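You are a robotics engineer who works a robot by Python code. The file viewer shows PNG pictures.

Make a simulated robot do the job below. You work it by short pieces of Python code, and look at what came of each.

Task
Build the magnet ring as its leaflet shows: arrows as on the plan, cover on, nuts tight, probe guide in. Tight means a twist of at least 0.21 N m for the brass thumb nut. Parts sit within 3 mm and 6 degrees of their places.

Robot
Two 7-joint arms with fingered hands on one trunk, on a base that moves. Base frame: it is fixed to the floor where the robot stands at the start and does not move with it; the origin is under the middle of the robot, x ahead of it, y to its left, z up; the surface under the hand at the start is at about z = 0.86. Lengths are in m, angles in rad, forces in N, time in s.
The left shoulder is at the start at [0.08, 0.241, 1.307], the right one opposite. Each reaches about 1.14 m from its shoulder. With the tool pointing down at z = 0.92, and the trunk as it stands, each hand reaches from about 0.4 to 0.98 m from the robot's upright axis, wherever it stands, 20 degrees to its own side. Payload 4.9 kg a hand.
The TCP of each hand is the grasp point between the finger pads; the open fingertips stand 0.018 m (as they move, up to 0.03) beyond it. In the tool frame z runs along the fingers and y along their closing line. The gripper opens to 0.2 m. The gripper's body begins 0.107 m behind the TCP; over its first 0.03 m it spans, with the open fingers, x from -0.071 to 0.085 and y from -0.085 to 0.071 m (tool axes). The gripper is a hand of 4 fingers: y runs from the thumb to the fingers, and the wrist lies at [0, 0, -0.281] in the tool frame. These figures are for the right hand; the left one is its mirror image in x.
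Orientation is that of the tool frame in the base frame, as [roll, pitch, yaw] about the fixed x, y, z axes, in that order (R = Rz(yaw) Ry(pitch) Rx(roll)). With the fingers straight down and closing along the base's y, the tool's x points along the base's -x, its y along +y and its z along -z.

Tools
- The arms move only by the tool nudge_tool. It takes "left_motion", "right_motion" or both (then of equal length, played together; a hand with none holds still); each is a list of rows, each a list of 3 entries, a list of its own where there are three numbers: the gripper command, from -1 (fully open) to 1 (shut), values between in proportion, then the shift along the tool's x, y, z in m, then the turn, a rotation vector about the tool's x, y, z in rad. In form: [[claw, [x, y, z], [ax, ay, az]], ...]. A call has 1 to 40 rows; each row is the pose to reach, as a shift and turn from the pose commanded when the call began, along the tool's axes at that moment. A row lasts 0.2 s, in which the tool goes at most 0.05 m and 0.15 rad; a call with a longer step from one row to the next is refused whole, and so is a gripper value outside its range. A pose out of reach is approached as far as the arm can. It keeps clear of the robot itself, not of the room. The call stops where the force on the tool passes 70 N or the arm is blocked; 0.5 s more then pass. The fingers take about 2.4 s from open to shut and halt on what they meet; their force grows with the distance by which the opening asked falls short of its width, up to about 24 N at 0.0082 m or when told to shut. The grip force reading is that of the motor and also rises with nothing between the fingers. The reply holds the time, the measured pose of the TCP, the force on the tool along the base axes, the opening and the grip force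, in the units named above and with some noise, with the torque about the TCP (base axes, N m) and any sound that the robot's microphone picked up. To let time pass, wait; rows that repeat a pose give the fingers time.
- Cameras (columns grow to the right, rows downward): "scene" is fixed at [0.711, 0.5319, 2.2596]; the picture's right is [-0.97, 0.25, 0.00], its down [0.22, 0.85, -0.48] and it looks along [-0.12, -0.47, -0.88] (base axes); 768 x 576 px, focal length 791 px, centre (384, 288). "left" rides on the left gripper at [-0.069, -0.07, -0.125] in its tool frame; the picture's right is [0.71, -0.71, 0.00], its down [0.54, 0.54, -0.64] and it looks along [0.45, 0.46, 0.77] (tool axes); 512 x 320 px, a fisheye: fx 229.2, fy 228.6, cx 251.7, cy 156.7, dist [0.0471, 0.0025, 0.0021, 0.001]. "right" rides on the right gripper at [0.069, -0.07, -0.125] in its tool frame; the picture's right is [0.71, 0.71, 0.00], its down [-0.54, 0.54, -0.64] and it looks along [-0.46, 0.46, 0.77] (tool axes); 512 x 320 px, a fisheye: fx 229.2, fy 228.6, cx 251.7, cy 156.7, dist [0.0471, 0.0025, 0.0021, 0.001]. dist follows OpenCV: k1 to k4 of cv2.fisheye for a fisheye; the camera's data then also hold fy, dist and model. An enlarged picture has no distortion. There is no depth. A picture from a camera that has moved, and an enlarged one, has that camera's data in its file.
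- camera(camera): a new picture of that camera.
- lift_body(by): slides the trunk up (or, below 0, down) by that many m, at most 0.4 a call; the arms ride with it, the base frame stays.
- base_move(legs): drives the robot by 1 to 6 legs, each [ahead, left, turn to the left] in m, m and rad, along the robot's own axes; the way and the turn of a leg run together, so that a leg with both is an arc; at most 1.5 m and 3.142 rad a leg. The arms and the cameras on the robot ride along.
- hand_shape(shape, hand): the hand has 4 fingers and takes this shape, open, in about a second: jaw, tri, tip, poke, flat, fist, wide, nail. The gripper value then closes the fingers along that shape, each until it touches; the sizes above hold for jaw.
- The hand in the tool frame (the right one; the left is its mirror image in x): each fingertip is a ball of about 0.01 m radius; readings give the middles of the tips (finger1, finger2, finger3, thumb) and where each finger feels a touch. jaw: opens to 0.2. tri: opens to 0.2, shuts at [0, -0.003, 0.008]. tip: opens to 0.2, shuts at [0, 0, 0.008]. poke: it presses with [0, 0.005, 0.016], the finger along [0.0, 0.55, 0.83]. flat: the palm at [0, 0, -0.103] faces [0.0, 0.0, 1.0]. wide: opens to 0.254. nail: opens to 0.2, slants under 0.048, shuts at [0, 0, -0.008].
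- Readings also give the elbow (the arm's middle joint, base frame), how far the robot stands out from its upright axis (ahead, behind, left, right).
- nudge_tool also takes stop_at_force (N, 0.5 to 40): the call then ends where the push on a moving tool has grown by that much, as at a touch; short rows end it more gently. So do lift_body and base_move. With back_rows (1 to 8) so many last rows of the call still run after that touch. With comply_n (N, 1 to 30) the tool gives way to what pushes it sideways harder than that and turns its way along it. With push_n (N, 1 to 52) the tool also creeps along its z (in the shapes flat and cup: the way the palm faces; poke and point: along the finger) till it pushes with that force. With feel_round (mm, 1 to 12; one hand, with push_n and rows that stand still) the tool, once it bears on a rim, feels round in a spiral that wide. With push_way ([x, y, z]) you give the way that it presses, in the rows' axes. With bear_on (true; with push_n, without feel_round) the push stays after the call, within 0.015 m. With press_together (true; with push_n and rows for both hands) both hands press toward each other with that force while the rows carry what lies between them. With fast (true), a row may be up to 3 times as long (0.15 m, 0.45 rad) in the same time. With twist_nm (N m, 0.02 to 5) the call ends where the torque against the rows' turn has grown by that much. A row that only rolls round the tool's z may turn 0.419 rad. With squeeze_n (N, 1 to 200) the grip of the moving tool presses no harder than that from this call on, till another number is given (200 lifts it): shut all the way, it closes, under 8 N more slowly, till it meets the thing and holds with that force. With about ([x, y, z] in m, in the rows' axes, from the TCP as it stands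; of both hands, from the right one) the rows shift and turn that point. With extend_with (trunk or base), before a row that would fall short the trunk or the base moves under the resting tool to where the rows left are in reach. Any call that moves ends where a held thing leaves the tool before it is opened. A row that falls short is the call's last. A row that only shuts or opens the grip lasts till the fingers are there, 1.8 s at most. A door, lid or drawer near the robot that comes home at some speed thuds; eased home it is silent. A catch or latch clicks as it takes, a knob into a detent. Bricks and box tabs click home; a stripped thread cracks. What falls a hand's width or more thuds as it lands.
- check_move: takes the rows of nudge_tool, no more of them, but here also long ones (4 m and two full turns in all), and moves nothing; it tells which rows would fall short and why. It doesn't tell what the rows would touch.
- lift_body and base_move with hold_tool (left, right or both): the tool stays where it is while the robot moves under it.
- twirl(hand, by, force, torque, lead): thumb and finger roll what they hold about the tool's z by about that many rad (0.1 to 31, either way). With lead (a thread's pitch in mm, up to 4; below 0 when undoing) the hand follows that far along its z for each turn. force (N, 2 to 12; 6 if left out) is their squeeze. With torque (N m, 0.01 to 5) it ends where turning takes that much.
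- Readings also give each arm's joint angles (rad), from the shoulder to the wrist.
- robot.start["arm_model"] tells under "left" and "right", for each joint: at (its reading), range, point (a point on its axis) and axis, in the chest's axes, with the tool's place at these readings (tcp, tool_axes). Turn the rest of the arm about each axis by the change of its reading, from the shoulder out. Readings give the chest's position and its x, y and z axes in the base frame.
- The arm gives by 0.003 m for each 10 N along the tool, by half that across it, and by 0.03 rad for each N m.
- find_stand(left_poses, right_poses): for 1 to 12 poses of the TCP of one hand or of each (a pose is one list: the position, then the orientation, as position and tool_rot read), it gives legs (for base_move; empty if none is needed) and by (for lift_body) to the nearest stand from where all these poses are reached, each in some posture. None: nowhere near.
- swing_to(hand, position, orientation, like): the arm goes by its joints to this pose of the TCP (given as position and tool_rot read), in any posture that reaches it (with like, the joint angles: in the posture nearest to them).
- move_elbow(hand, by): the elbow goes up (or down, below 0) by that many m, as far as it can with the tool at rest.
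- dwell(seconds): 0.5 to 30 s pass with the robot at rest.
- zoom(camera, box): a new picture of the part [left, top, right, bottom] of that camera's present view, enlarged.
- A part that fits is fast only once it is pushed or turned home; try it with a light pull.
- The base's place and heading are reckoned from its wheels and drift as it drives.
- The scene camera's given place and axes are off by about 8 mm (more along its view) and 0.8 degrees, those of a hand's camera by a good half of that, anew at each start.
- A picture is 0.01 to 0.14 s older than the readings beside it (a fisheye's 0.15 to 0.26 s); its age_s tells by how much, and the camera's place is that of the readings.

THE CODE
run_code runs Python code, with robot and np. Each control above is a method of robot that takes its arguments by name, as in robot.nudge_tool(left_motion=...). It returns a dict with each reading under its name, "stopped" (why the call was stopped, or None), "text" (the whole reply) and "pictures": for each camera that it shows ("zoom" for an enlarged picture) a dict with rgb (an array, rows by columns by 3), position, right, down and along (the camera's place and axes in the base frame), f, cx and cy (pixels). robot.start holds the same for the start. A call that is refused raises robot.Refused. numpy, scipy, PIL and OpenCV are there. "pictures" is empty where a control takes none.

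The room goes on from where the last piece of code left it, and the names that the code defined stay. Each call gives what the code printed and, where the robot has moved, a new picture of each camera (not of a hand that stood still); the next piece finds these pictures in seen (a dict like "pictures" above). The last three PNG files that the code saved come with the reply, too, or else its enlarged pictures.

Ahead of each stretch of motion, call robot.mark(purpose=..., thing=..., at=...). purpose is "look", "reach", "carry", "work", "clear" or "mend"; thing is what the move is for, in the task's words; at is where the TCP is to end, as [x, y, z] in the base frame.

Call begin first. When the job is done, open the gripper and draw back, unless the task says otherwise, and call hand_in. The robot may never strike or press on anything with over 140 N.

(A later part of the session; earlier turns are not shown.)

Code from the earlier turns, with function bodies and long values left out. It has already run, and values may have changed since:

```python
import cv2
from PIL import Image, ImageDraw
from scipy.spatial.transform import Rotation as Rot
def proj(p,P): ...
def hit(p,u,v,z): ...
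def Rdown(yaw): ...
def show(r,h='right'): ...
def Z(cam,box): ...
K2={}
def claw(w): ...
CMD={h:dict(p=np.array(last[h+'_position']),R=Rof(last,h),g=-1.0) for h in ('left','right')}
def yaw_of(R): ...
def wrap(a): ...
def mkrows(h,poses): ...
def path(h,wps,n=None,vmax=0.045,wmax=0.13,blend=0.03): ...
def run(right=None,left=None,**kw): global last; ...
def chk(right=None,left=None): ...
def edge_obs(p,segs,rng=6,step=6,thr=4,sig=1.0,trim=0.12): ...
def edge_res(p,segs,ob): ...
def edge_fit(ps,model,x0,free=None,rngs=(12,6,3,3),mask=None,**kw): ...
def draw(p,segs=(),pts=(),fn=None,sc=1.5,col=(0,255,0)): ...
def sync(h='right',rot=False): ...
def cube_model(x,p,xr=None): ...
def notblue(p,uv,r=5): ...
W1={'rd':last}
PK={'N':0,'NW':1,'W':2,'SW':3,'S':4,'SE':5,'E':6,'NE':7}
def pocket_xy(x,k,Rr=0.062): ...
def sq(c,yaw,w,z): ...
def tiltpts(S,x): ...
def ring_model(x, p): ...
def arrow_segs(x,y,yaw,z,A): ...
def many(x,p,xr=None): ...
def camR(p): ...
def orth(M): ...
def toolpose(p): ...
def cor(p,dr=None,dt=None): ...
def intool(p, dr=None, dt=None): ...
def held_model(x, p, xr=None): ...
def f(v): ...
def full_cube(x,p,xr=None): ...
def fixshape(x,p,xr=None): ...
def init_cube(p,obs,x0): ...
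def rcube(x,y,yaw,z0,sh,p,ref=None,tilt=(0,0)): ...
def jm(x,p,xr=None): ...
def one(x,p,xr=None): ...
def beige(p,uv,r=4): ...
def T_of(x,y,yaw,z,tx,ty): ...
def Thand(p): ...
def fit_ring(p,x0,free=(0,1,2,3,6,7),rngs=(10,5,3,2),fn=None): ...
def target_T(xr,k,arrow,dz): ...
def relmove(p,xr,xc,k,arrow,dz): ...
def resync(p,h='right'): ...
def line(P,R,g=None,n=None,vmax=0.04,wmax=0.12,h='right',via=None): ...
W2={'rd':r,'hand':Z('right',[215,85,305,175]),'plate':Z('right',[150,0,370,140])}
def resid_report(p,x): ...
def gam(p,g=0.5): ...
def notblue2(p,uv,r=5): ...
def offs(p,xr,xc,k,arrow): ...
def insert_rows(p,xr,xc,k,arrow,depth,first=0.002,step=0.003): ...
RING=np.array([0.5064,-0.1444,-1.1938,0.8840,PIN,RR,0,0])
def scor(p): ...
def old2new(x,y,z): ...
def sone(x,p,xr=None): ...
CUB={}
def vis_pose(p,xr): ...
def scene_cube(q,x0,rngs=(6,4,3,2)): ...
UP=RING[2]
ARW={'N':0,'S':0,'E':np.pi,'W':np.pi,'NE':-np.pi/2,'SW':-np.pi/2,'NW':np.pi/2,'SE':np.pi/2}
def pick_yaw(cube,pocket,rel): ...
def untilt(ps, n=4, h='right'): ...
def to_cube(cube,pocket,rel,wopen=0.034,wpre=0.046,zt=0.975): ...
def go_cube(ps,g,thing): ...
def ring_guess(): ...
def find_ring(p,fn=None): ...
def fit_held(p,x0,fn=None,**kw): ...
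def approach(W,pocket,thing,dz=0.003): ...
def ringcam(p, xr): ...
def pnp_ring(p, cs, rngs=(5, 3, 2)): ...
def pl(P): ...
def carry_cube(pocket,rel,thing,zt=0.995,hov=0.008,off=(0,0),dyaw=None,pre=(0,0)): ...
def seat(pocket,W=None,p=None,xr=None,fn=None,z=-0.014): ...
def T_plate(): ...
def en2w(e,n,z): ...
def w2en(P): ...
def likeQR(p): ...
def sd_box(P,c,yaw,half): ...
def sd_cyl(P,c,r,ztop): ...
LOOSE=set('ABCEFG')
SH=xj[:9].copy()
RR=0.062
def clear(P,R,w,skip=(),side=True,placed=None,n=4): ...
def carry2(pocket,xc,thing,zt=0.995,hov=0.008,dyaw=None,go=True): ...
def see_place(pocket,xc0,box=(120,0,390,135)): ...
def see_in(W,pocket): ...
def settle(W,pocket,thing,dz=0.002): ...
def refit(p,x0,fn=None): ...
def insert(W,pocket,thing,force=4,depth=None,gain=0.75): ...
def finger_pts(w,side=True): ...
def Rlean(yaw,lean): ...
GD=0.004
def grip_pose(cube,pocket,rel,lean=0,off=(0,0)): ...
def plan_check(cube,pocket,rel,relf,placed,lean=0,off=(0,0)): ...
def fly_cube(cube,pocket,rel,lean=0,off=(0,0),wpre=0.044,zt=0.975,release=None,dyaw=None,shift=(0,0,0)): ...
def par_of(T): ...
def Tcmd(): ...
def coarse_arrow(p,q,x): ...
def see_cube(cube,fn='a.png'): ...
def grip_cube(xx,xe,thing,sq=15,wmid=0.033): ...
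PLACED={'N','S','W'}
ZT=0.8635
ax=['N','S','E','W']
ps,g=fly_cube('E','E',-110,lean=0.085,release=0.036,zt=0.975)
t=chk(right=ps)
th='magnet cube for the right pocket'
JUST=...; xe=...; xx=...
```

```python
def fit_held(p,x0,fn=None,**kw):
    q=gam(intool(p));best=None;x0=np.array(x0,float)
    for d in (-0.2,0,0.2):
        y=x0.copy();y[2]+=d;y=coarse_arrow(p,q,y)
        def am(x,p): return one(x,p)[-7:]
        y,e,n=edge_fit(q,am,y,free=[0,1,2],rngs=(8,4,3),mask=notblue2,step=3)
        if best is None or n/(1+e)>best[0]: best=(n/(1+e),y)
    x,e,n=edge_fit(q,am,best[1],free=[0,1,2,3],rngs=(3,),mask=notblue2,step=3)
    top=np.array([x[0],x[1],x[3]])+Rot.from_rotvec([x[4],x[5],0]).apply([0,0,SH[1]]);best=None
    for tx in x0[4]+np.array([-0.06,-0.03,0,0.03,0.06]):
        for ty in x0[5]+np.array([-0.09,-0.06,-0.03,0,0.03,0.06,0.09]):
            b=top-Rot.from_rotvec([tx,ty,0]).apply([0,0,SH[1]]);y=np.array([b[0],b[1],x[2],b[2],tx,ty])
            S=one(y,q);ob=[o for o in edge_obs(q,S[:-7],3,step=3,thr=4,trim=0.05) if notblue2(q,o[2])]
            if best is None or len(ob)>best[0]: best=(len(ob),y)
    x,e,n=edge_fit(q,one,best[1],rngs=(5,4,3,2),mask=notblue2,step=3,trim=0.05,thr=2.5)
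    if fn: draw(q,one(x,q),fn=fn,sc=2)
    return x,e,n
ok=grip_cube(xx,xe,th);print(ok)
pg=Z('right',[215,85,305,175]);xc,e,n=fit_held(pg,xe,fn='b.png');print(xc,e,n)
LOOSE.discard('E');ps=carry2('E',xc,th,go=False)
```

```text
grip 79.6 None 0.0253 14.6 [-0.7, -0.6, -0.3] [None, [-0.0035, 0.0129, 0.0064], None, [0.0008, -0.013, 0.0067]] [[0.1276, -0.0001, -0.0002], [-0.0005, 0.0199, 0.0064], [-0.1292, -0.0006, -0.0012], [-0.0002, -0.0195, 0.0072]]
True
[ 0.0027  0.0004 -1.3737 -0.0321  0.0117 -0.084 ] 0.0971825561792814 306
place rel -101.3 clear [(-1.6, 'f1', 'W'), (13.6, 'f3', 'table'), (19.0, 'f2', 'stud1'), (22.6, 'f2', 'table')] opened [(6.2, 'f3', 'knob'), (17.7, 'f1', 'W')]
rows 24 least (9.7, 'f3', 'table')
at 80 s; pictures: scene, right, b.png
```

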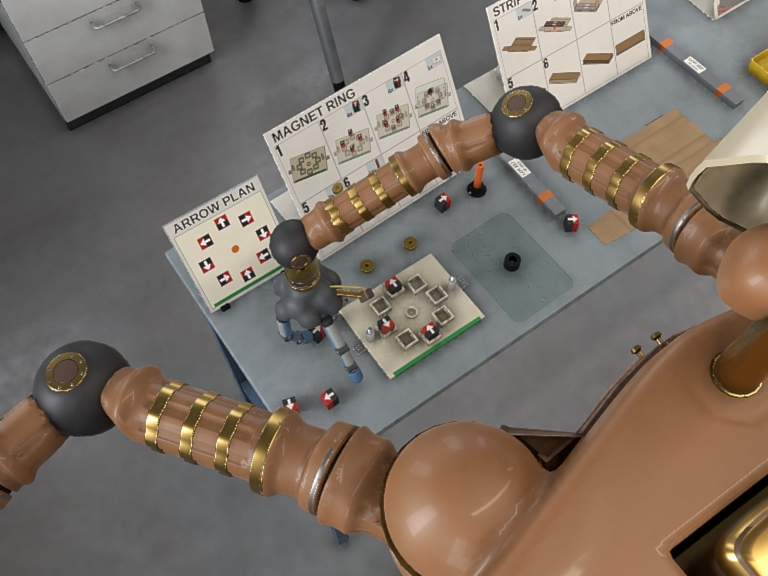

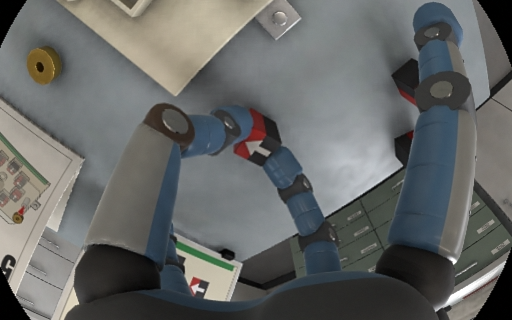

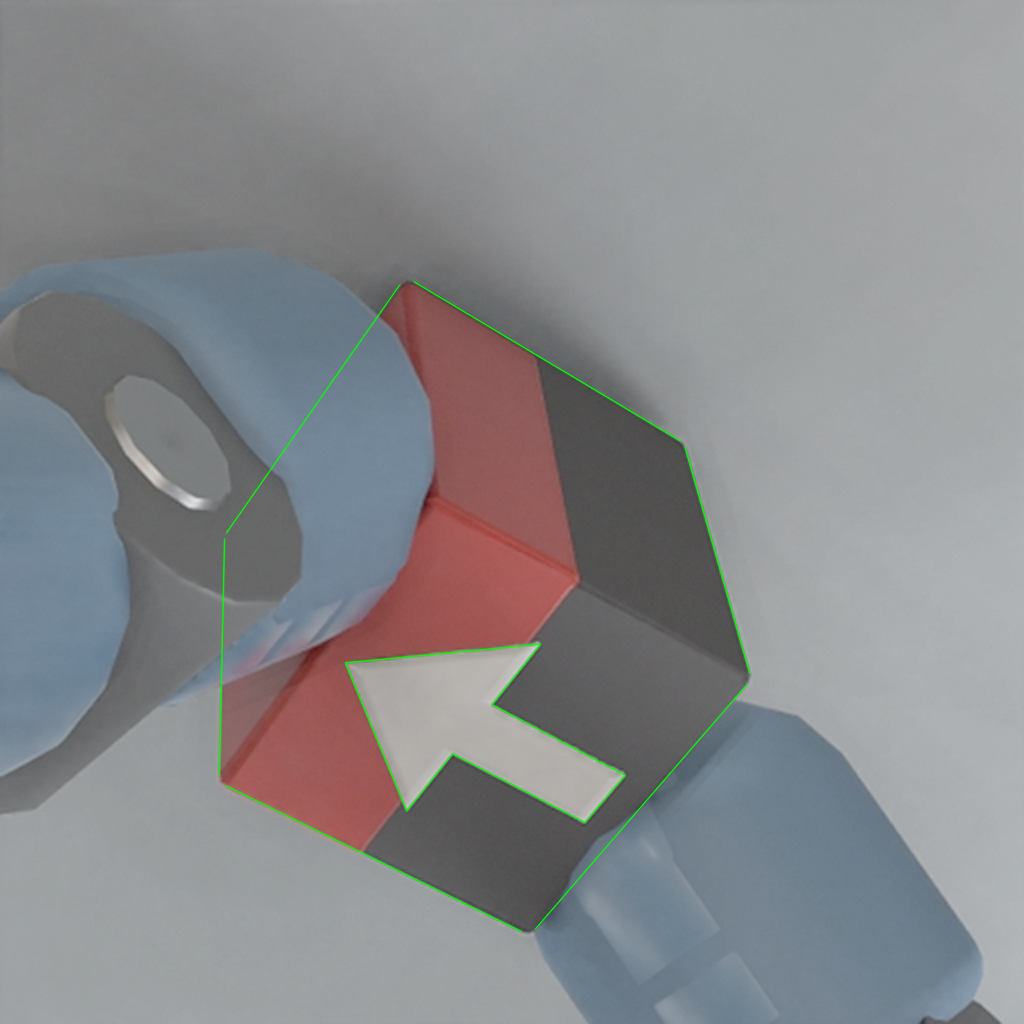

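```python
PH=0.012;ACTIVE=[1,3,5,6,7]
carry2('E',xc,th,hov=0.006)
W=see_place('E',xc)
```

```text
place rel -101.3 clear [(-1.2, 'f1', 'W'), (14.6, 'f3', 'table'), (19.0, 'f2', 'stud1'), (23.6, 'f2', 'table')] opened [(6.9, 'f3', 'knob'), (18.6, 'f1', 'W')]
rows 24 least (9.7, 'f3', 'table')
t 84.7 stopped None
  position [0.4465, -0.1671, 0.9218]
  tool_rot [-3.127, -0.086, 0.181]
  force [0.1, 0.2, -1.0]
  moment [-0.01, -0.01, 0.01]
  width 0.0253
  grip_force 14.9
  fingertips [[0.1156, 0.0006, 0.0052], [0.0003, 0.0204, 0.0069], [-0.1161, 0.0, 0.0069], [-0.0002, -0.0195, 0.0072]]
  joint angles [0.668, 1.435, -2.086, 1.97, 1.232, -1.075, 1.583]
[None, [-0.0018, 0.0129, 0.0071], None, [0.0022, -0.0133, 0.0067]]
ring [ 0.5077 -0.1459 -1.1919  0.8835  0.0259  0.062  -0.001  -0.0033] 0.09112480466448283 151
cube [ 0.0018  0.0005 -1.335  -0.032   0.0185 -0.0805] 0.15926024937570143 306
offset (array([ 2.48, -0.25,  6.14]), array([-0.0023,  0.0026,  0.0399]))
at 85 s; pictures: scene, right, a.png, b.png
```

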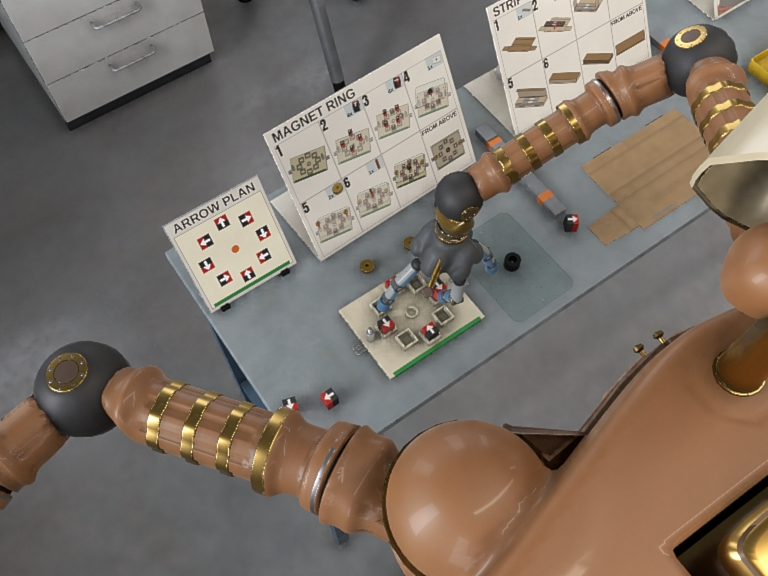

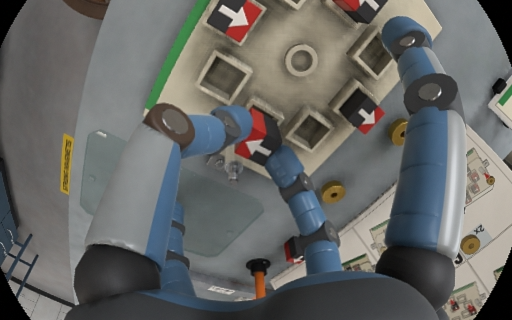

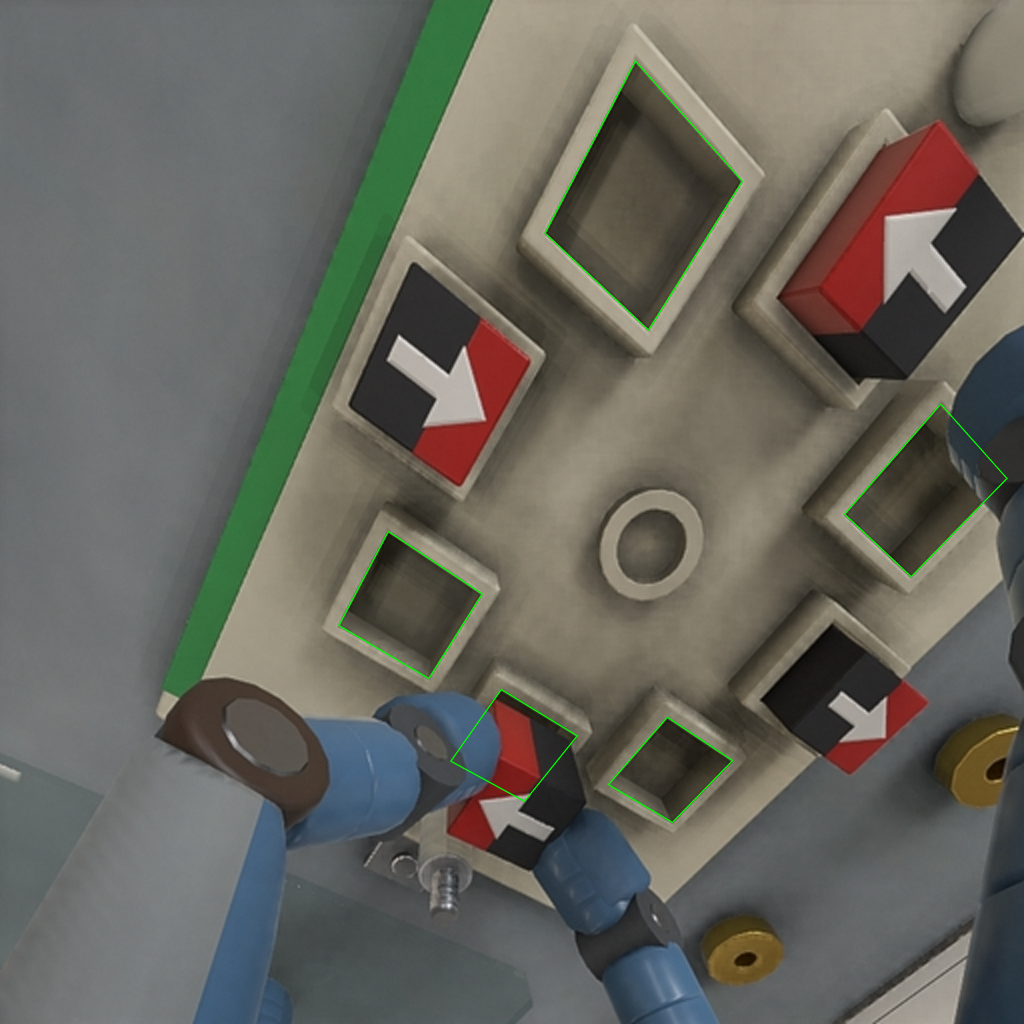

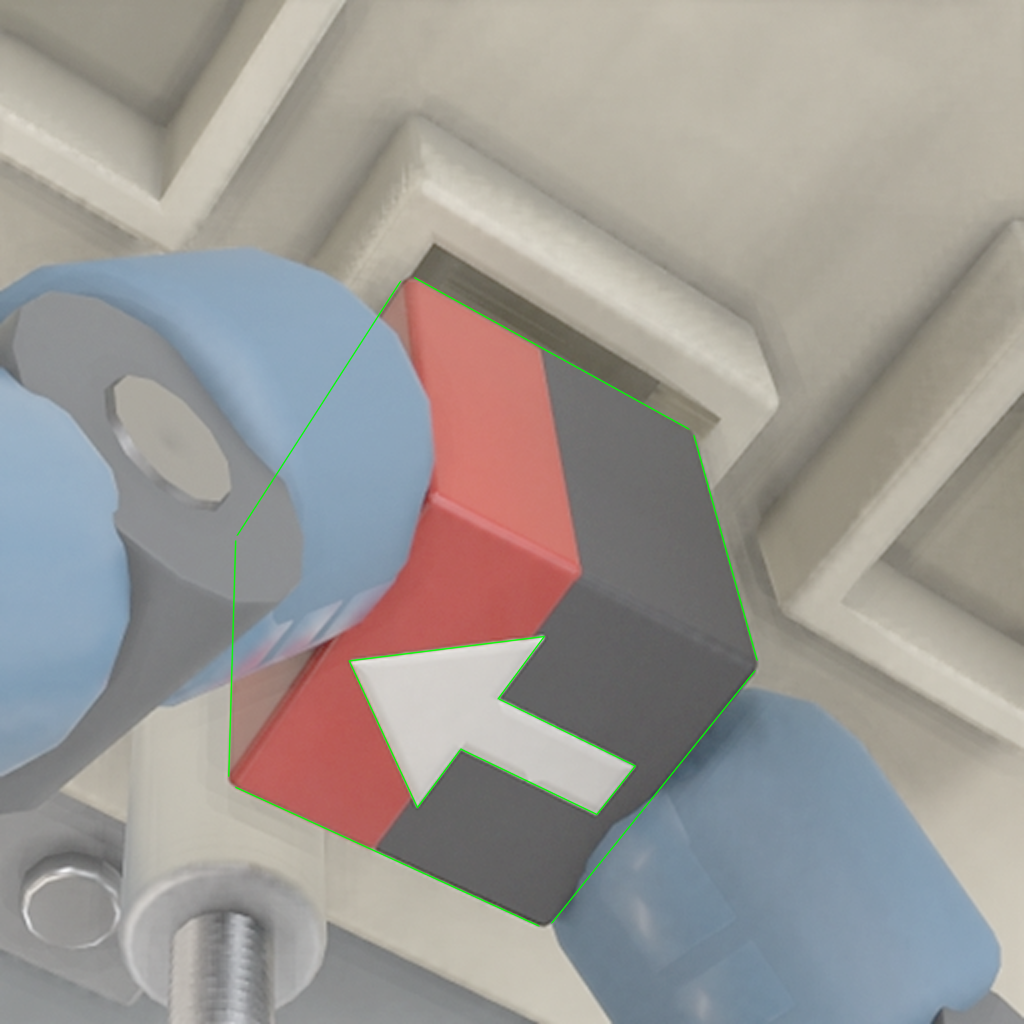

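```python
def insert(W,pocket,thing,force=4,depth=None,gain=0.9,**kw):
    o,a=offs(W['plate'],W['xr'],W['xc'],PK[pocket],ARW[pocket]);h0=o[2]/1000;depth=PH+0.0015 if depth is None else depth
    dzs=([(h0+0.002)/2] if h0>0.004 else [])+[min(0.002,h0-0.0003)]+list(np.arange(-0.0005,-depth+0.001,-0.003))+[-depth]
    keep=Rot.from_euler('z',UP+ARW[pocket]).apply([o[0],o[1],0])/1000*(1-gain);ps=[]
    for dz in dzs:
        P,R,D=relmove(W['plate'],W['xr'],W['xc'],PK[pocket],ARW[pocket],dz);ps.append((P+keep,R,CMD['right']['g']))
    robot.mark(purpose='carry',thing=thing,at=ps[-1][0].tolist())
    r=run(right=ps,stop_at_force=force,**kw);show(r);print(r.get('right_touch'))
    return see_in(W,pocket)
V=insert(W,'E',th)
```

```text
t 86.9 stopped stopped in row 7 (right hand): the force on the tool changed by as much as was asked; the commanded pose now lies on the row's line, as far along as the tool got
  position [0.4493, -0.1687, 0.9049]
  tool_rot [-3.123, -0.083, 0.141]
  force [-0.6, 1.8, 0.8]
  moment [0.04, 0.04, 0.01]
  width 0.0255
  grip_force 15.0
  fingertips [[0.1156, 0.0006, 0.0052], [0.0, 0.0202, 0.0068], [-0.1161, 0.0, 0.0069], [-0.0002, -0.0195, 0.0072]]
  joint angles [0.661, 1.408, -2.101, 1.941, 1.21, -1.066, 1.616]
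[None, [-0.0016, 0.0128, 0.0071], None, [0.002, -0.0125, 0.0071]]
ring [ 0.5072 -0.1448 -1.1938  0.8842  0.0259  0.062  -0.0025 -0.0016] 0.07284935406356559 153
cube [ 0.0017  0.0006 -1.3321 -0.032   0.0185 -0.0805] 0.2295597412303903 142
offset (array([  0.12,  -0.46, -11.75]), array([-0.0013,  0.0007,  0.0024]))
vis [ 0.4482 -0.167   0.9043] cmd [ 0.4493 -0.1687  0.9049]
at 87 s; pictures: scene, right, a.png, b.png
```

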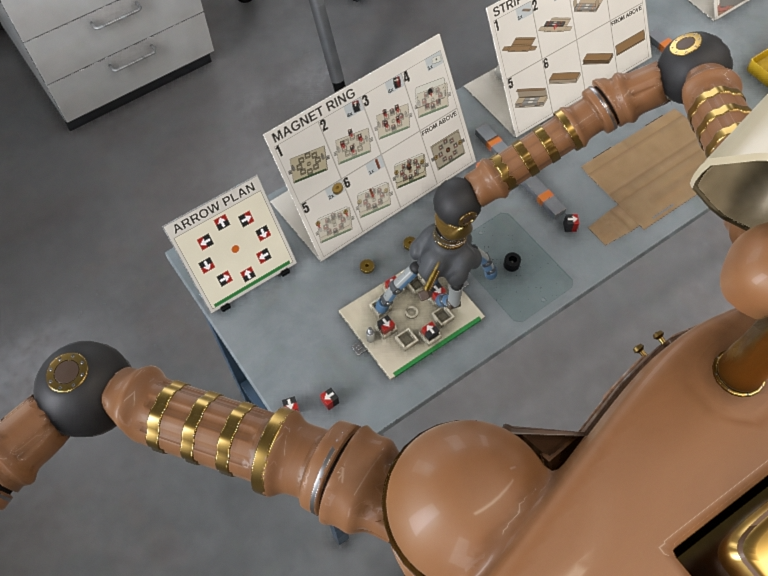

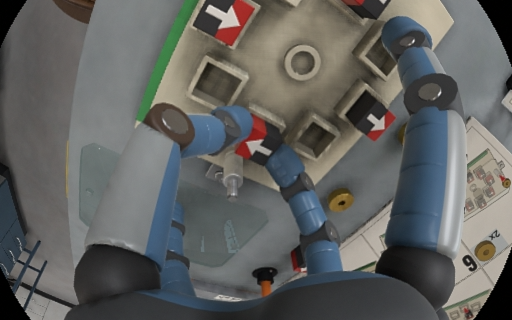

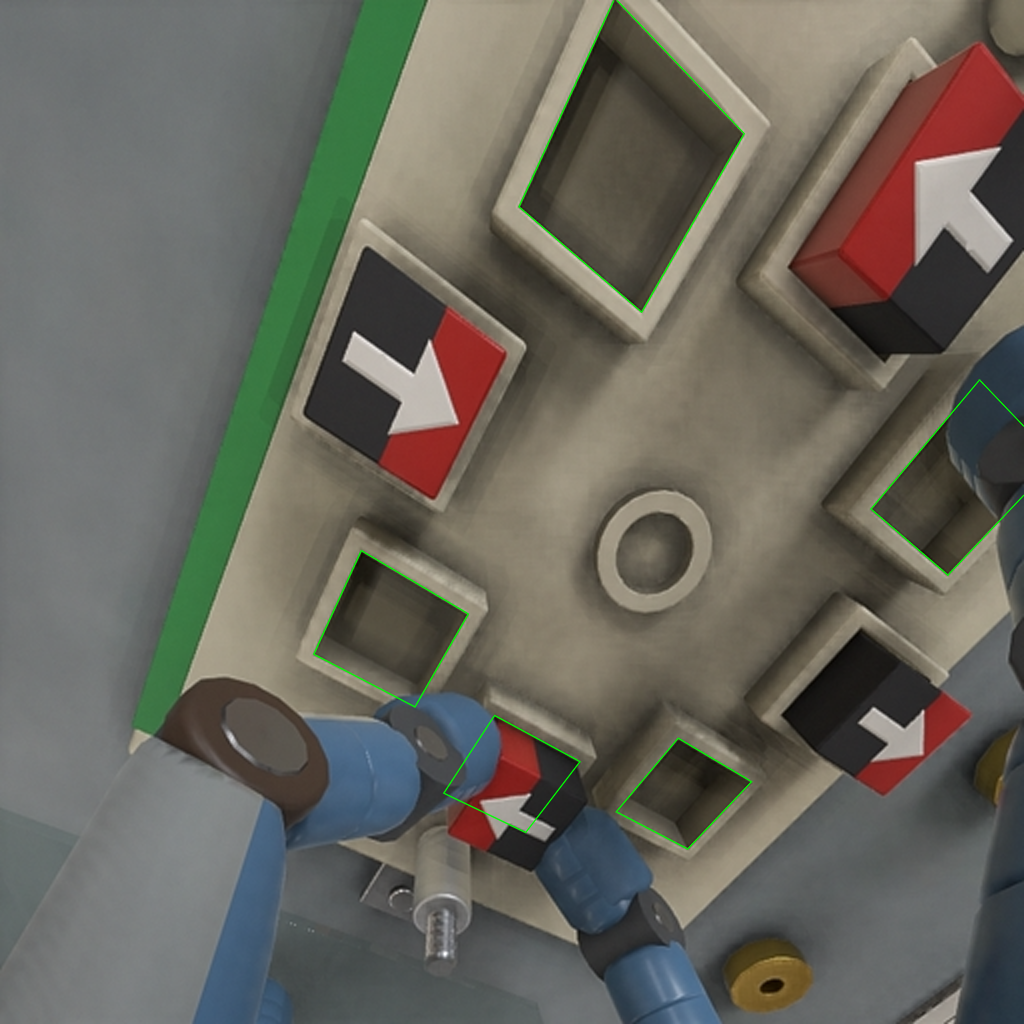

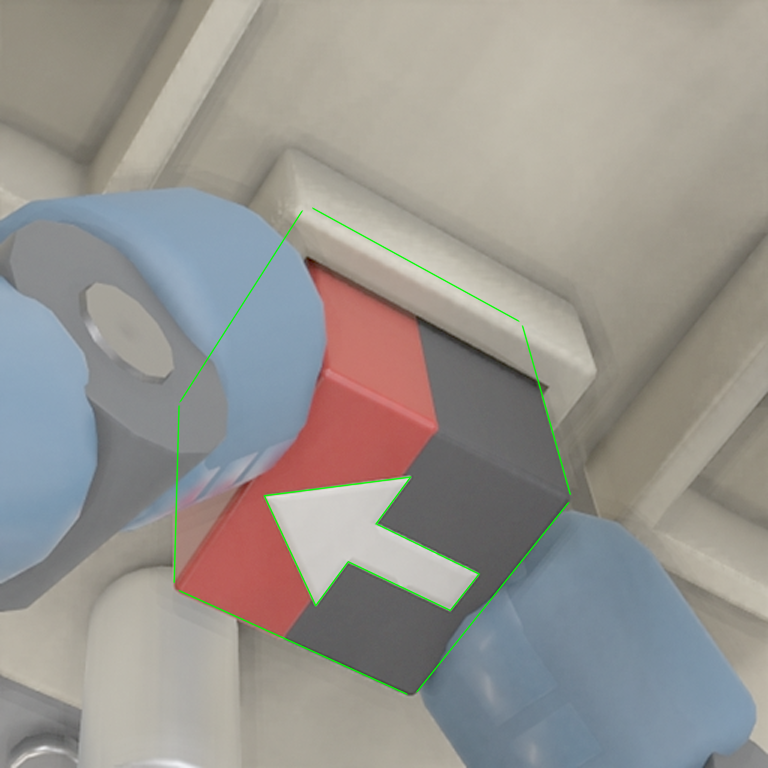

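```python
CMD['right']['p'],CMD['right']['R']=V['vis'];PLACED={'N','S','W','E'};JUST='E';ZT=0.8625
for a in (('F','NE',-110,-103.5),('F','NE',-113,-105),('F','NE',-116,-107)): plan_check(*a,PLACED)
plan_check('F','NE',-113,-105,PLACED,lean=-0.05)
plan_check('F','NE',-113,-105,PLACED,off=(0.002,0))
plan_check('F','NE',-113,-105,PLACED,off=(-0.002,0))
plan_check('C','NW',-21,-14,PLACED|{'NE'})
plan_check('G','SW',21,14,PLACED|{'NE','NW'},lean=-0.06)
for a in ((-69,-76),(-21,-14),(159,166)): plan_check('A','SE',*a,PLACED|{'NE','NW','SW'})
QN=scor(K2['s_nuts']);print([w2en(hit(QN,u,v,0.864)) for u,v in ((553,160),(645,160),(600,197))],w2en(hit(QN,617,46,0.951)))
```

```text
F NE -110 pick rel -106 open [(9.1, 'f3', 'probe'), (10.5, 'f2', 'leaflet')] shut [(0.1, 'f3', 'probe'), (11.6, 'f1', 'leaflet')]
     place [(1.9, 'thumb', 'E'), (23.6, 'f2', 'N'), (24.3, 'thumb', 'N')] opened [(0.6, 'thumb', 'E'), (24.8, 'f2', 'N')]
F NE -113 pick rel -109 open [(6.2, 'f1', 'leaflet'), (11.3, 'f2', 'leaflet')] shut [(4.8, 'f3', 'probe'), (6.6, 'f1', 'leaflet')]
     place [(2.5, 'thumb', 'E'), (23.8, 'thumb', 'N'), (24.1, 'f2', 'N')] opened [(1.3, 'thumb', 'E'), (25.4, 'f2', 'N')]
F NE -116 pick rel -112 open [(0.1, 'f1', 'leaflet'), (12.1, 'f2', 'leaflet')] shut [(1.8, 'f1', 'leaflet'), (9.5, 'f3', 'probe')]
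     place [(3.2, 'thumb', 'E'), (23.2, 'thumb', 'N'), (24.8, 'f2', 'N')] opened [(2.3, 'thumb', 'E'), (25.7, 'thumb', 'N')]
F NE -113 pick rel -109 open [(2.4, 'f1', 'leaflet'), (10.9, 'f2', 'leaflet')] shut [(3.8, 'f1', 'leaflet'), (4.4, 'f3', 'probe')]
     place [(2.8, 'thumb', 'E'), (21.6, 'f1', 'table'), (23.8, 'thumb', 'N')] opened [(1.5, 'thumb', 'E'), (25.4, 'f2', 'N')]
F NE -113 pick rel -109 open [(6.2, 'f1', 'leaflet'), (11.2, 'f2', 'leaflet')] shut [(4.5, 'f3', 'probe'), (6.6, 'f1', 'leaflet')]
     place [(0.9, 'thumb', 'E'), (25.3, 'thumb', 'N'), (26.1, 'f2', 'N')] opened [(-0.5, 'thumb', 'E'), (26.9, 'f2', 'table')]
F NE -113 pick rel -109 open [(6.3, 'f1', 'leaflet'), (11.3, 'f2', 'leaflet')] shut [(5.2, 'f3', 'probe'), (6.7, 'f1', 'leaflet')]
     place [(4.1, 'thumb', 'E'), (22.1, 'f2', 'N'), (22.4, 'thumb', 'N')] opened [(3.2, 'thumb', 'E'), (23.4, 'f2', 'N')]
C NW -21 pick rel -19 open [(6.6, 'f2', 'cubeA'), (17.4, 'f2', 'table')] shut [(13.2, 'f2', 'cubeA'), (17.4, 'f2', 'table')]
     place [(2.1, 'thumb', 'N'), (23.8, 'f2', 'W'), (24.1, 'thumb', 'W')] opened [(0.9, 'thumb', 'N'), (25.0, 'f2', 'W')]
G SW 21 pick rel -11 open [(17.4, 'f2', 'table'), (17.4, 'thumb', 'table')] shut [(3.5, 'f3', 'bar'), (11.0, 'f1', 'table')]
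     place [(1.8, 'thumb', 'S'), (7.0, 'f3', 'NW'), (20.5, 'f1', 'table')] opened [(0.6, 'thumb', 'S'), (25.0, 'f2', 'W')]
A SE -69 pick rel 4 open [(14.9, 'thumb', 'cubeC'), (17.4, 'f2', 'table')] shut [(17.4, 'f2', 'table'), (17.4, 'thumb', 'table')]
     place [(1.4, 'f2', 'E'), (5.6, 'f1', 'SW'), (23.8, 'thumb', 'S')] opened [(0.7, 'f2', 'E'), (23.5, 'f2', 'NE')]
A SE -21 pick rel 52 open [(17.4, 'f2', 'table'), (17.4, 'thumb', 'table')] shut [(17.3, 'f1', 'cubeC'), (17.4, 'f2', 'table')]
     place [(1.4, 'f2', 'S'), (5.6, 'f3', 'NE'), (23.8, 'thumb', 'E')] opened [(0.7, 'f2', 'S'), (23.5, 'f2', 'SW')]
A SE 159 pick rel -128 open [(17.4, 'f2', 'table'), (17.4, 'thumb', 'table')] shut [(17.3, 'f3', 'cubeC'), (17.4, 'f2', 'table')]
     place [(2.1, 'thumb', 'S'), (5.6, 'f1', 'NE'), (23.8, 'f2', 'E')] opened [(0.9, 'thumb', 'S'), (25.0, 'f2', 'E')]
[array([0.2762, 0.1762, 0.864 ]), array([0.3115, 0.1511, 0.864 ]), array([0.2811, 0.1468, 0.864 ])] [0.2941 0.164  0.951 ]
at 87 s; pictures: none, as the robot has not moved
```

```python
GD=0.003
ps,g=fly_cube('F','NE',-112,release=0.036,zt=0.985,wpre=0.042)
t=chk(right=ps);print(t)
th='magnet cube for the far right pocket'
if t.startswith('every'):
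    robot.mark(purpose='reach',thing=th,at=g.tolist())
    r=run(right=ps);show(r);JUST=None
    xx,xe=see_cube('F')
    Z('scene',[380,130,520,260])
```

```text
rows 14 least clearance (8.8, 'f1', 'leaflet')
every row is in reach
right fingertips at the last pose, as now bent (base frame): [[0.495, -0.373, 0.891], [0.382, -0.401, 0.89], [0.264, -0.388, 0.891], [0.379, -0.361, 0.89]]
t 90.8 stopped None
  position [0.3794, -0.3805, 0.8959]
  tool_rot [3.139, -0.004, 0.068]
  force [0.5, 0.2, 0.1]
  moment [0.01, 0.0, -0.01]
  width 0.0432
  grip_force 0.0
  fingertips [[0.1462, 0.0, -0.0127], [0.0, 0.0309, 0.009], [-0.1445, -0.0003, -0.0121], [0.0007, -0.0311, 0.0085]]
  joint angles [0.672, 1.405, -2.026, 1.449, 1.44, -1.094, 1.136]
expected [ 0.     -0.      0.384  -0.0354  0.      0.    ] seen [-0.0008  0.0002  0.3829 -0.0348  0.      0.    ] 0.349823930121332 423
at 91 s; pictures: scene, right, a.png
```

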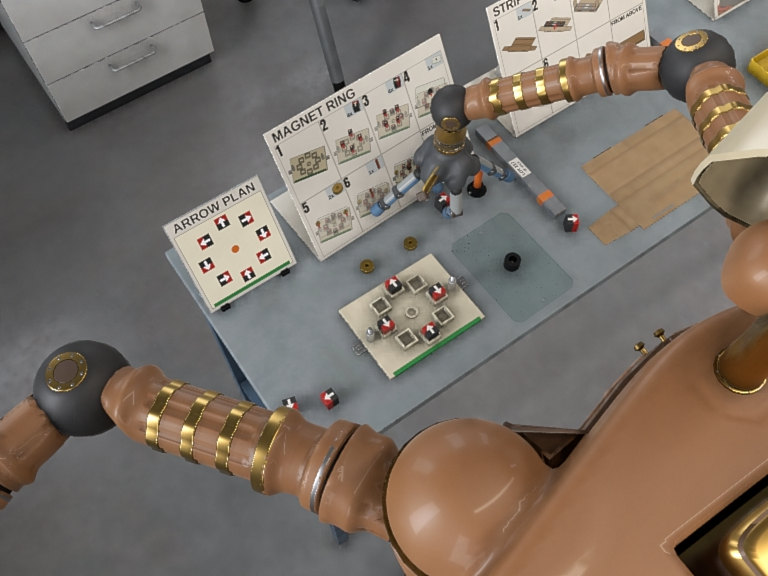

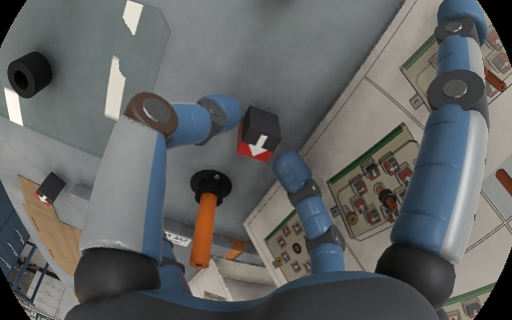

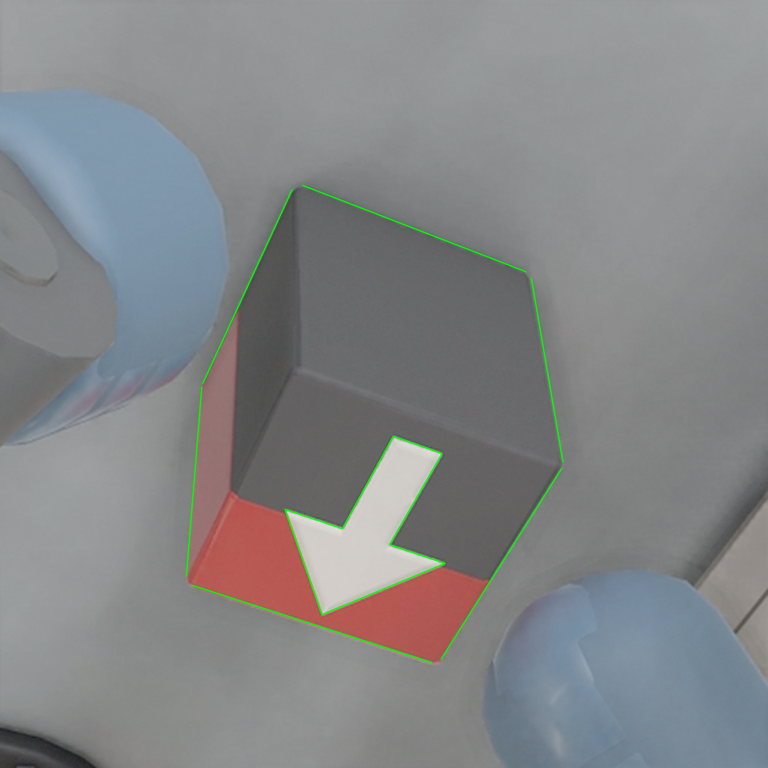

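```python
def circ(c,r,z,n=24,ph=0):
    a=np.linspace(0,2*np.pi,n+1)+ph;P=np.c_[c[0]+r*np.cos(a),c[1]+r*np.sin(a),np.full(n+1,z)];return np.stack([P[:-1],P[1:]],1)
ACTIVE=list(range(8))
ref=[]
for p,act in ((W1['plate'],range(8)),(W2['plate2'],range(8)),(V['plate'],[1,3,5,7])):
    ACTIVE=list(act);x,e,n=find_ring(p);ref.append(ringcam(p,x))
def cr(x,p): return circ(RING[:2],x[0],RING[3]+x[1])
xin,e,n=edge_fit(ref,cr,[0.0068,-0.007],rngs=(6,4,2,2),step=3);print('centre ring inner',xin,e,n)
draw(ref[2],cr(xin,None),fn='c.png')
CIN=xin
def ring_model(x,p):
    S=[]
    for k in ACTIVE: S+=sq(pocket_xy(x,k,x[5]),x[2],x[4],x[3])
    return tiltpts(np.r_[np.array(S),circ(x[:2],CIN[0],x[3]+CIN[1],n=16)*1.0],x)
ok=grip_cube(xx,xe,th,sq=18);print(ok)
pg=Z('right',[215,85,305,175]);xc,e,n=fit_held(pg,xe);print(xc,e,n)
ACTIVE=[1,3,5,7]
if ok and n>150:
    LOOSE.discard('F');carry2('NE',xc,th,hov=0.008)
    W=see_place('NE',xc)
```

```text
centre ring inner [ 0.0087 -0.0079] 0.0795845614731879 144
grip 92.8 None 0.032 17.7 [0.0, 0.6, 0.4] [None, [-0.0017, 0.0113, 0.005], None, [0.001, -0.0138, 0.0056]] [[0.1244, -0.0002, 0.0031], [-0.0021, 0.0183, 0.0052], [-0.1266, 0.0001, 0.0026], [-0.0005, -0.0212, 0.006]]
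False
[ 0.001  -0.0007  0.1503 -0.0343  0.0105  0.0134] 0.16511260215603085 313
at 93 s; pictures: scene, right, c.png
```

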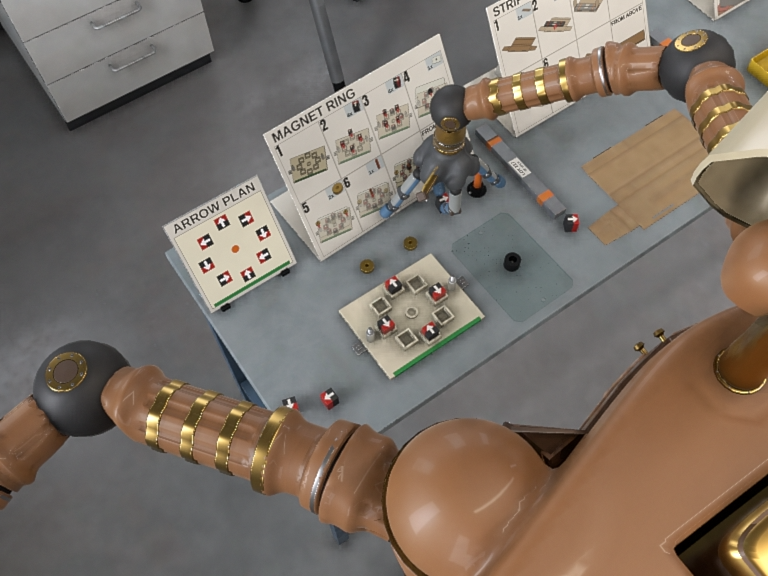

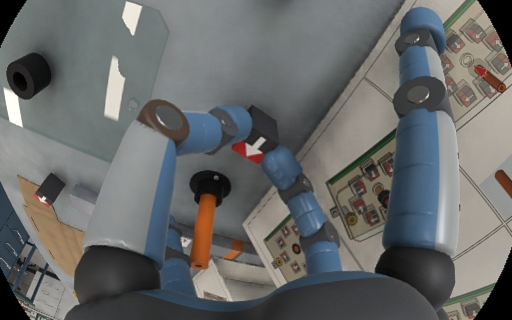

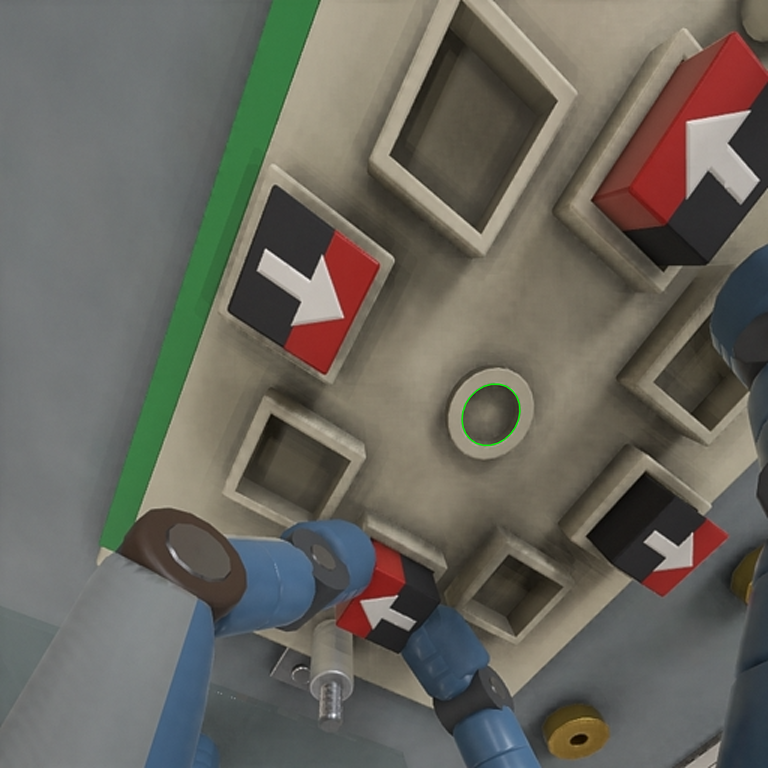

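```python
pg=Z('right',[215,85,305,175]);xc,e,n=fit_held(pg,xc,fn='b.png');print(xc,e,n)
Image.fromarray(Z('right',[140,70,360,260])['rgb']).save('a.png')
c=CMD['right'];print(chk(right=[(c['p'],c['R'],1.0)]),c['p'])
LOOSE.discard('F');ps=carry2('NE',xc,th,hov=0.008,go=False)
```

```text
[ 0.001  -0.0007  0.1503 -0.0343  0.0104  0.0135] 0.15704057043506528 313
every row is in reach
right fingertips at the last pose, as now bent (base frame): [[0.504, -0.373, 0.895], [0.381, -0.4, 0.893], [0.254, -0.389, 0.895], [0.379, -0.36, 0.892]] [ 0.3791 -0.3787  0.8985]
place rel -98.6 clear [(2.0, 'thumb', 'E'), (20.7, 'f2', 'N'), (24.0, 'thumb', 'N'), (25.8, 'f1', 'table')] opened [(0.0, 'thumb', 'E'), (21.5, 'f2', 'N')]
rows 13 least (3.7, 'f3', 'probe')
at 93 s; pictures: scene, b.png, a.png
```

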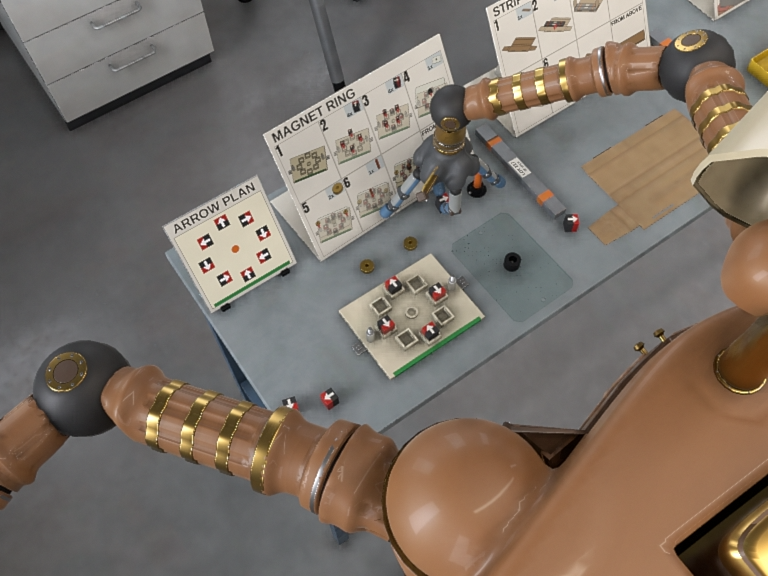

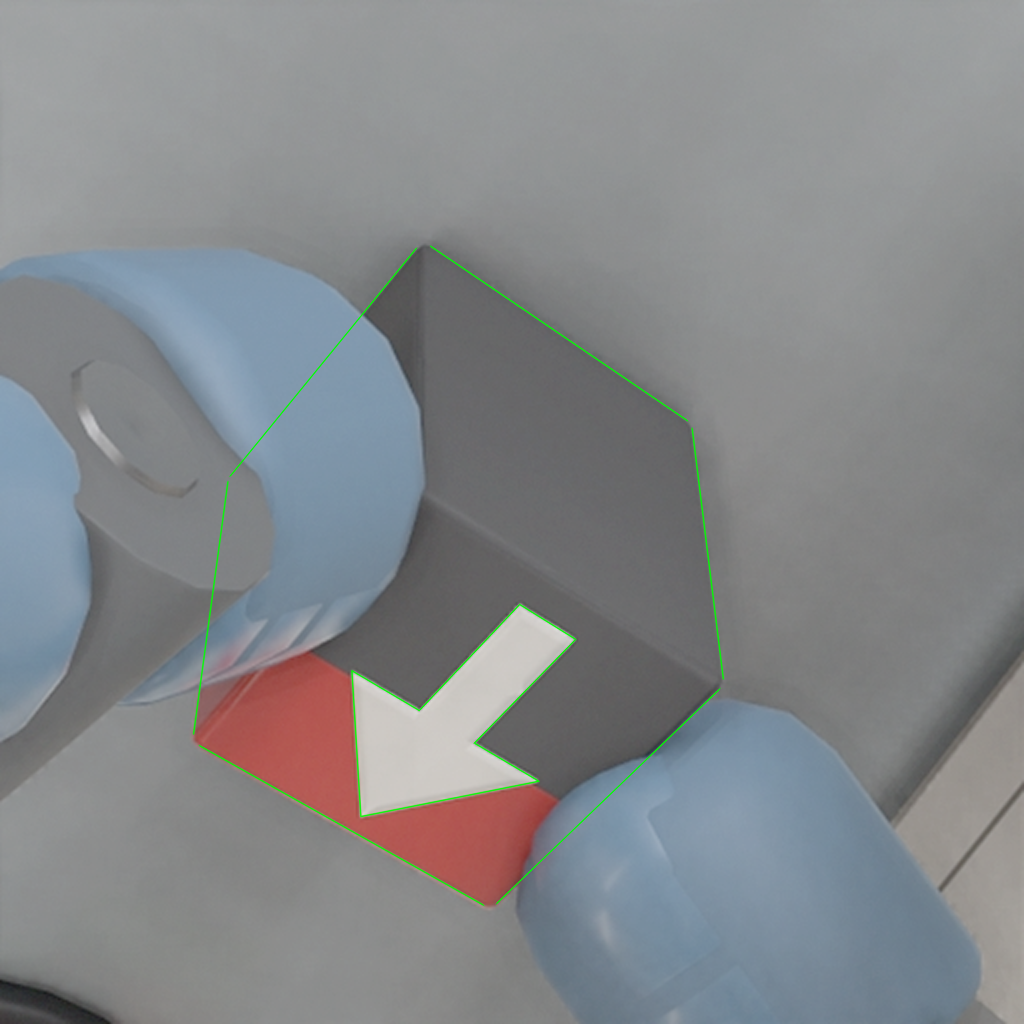

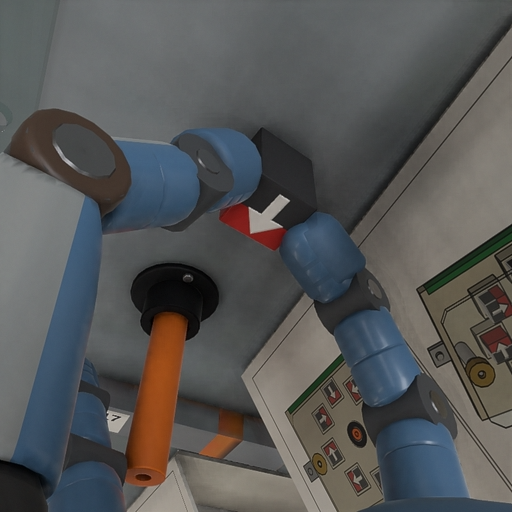

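```python
carry2('NE',xc,th,hov=0.008)
W=see_place('NE',xc)
```

```text
place rel -98.6 clear [(2.0, 'thumb', 'E'), (20.7, 'f2', 'N'), (24.0, 'thumb', 'N'), (25.8, 'f1', 'table')] opened [(0.0, 'thumb', 'E'), (21.5, 'f2', 'N')]
rows 13 least (3.7, 'f3', 'probe')
t 95.8 stopped None
  position [0.486, -0.2033, 0.9251]
  tool_rot [-3.131, 0.008, 0.223]
  force [-0.7, 0.2, -1.1]
  moment [0.02, -0.03, -0.02]
  width 0.0319
  grip_force 18.0
  fingertips [[0.1234, 0.0, 0.0027], [0.0004, 0.0193, 0.0037], [-0.1256, -0.0001, 0.002], [-0.0005, -0.0212, 0.006]]
  joint angles [0.525, 1.463, -2.054, 1.812, 1.339, -1.138, 1.499]
[None, [-0.0013, 0.0129, 0.0047], None, [0.0013, -0.0137, 0.0052]]
ring [ 0.5076 -0.1453 -1.1926  0.8839  0.0259  0.062  -0.0006  0.0012] 0.07624648964528448 198
cube [ 0.0006 -0.0006  0.1595 -0.0343  0.0146  0.0149] 0.14333209591193063 308
offset (array([-0.7 , -0.18,  7.74]), array([0.0045, 0.0077, 0.0059]))
at 96 s; pictures: scene, right, a.png, b.png
```

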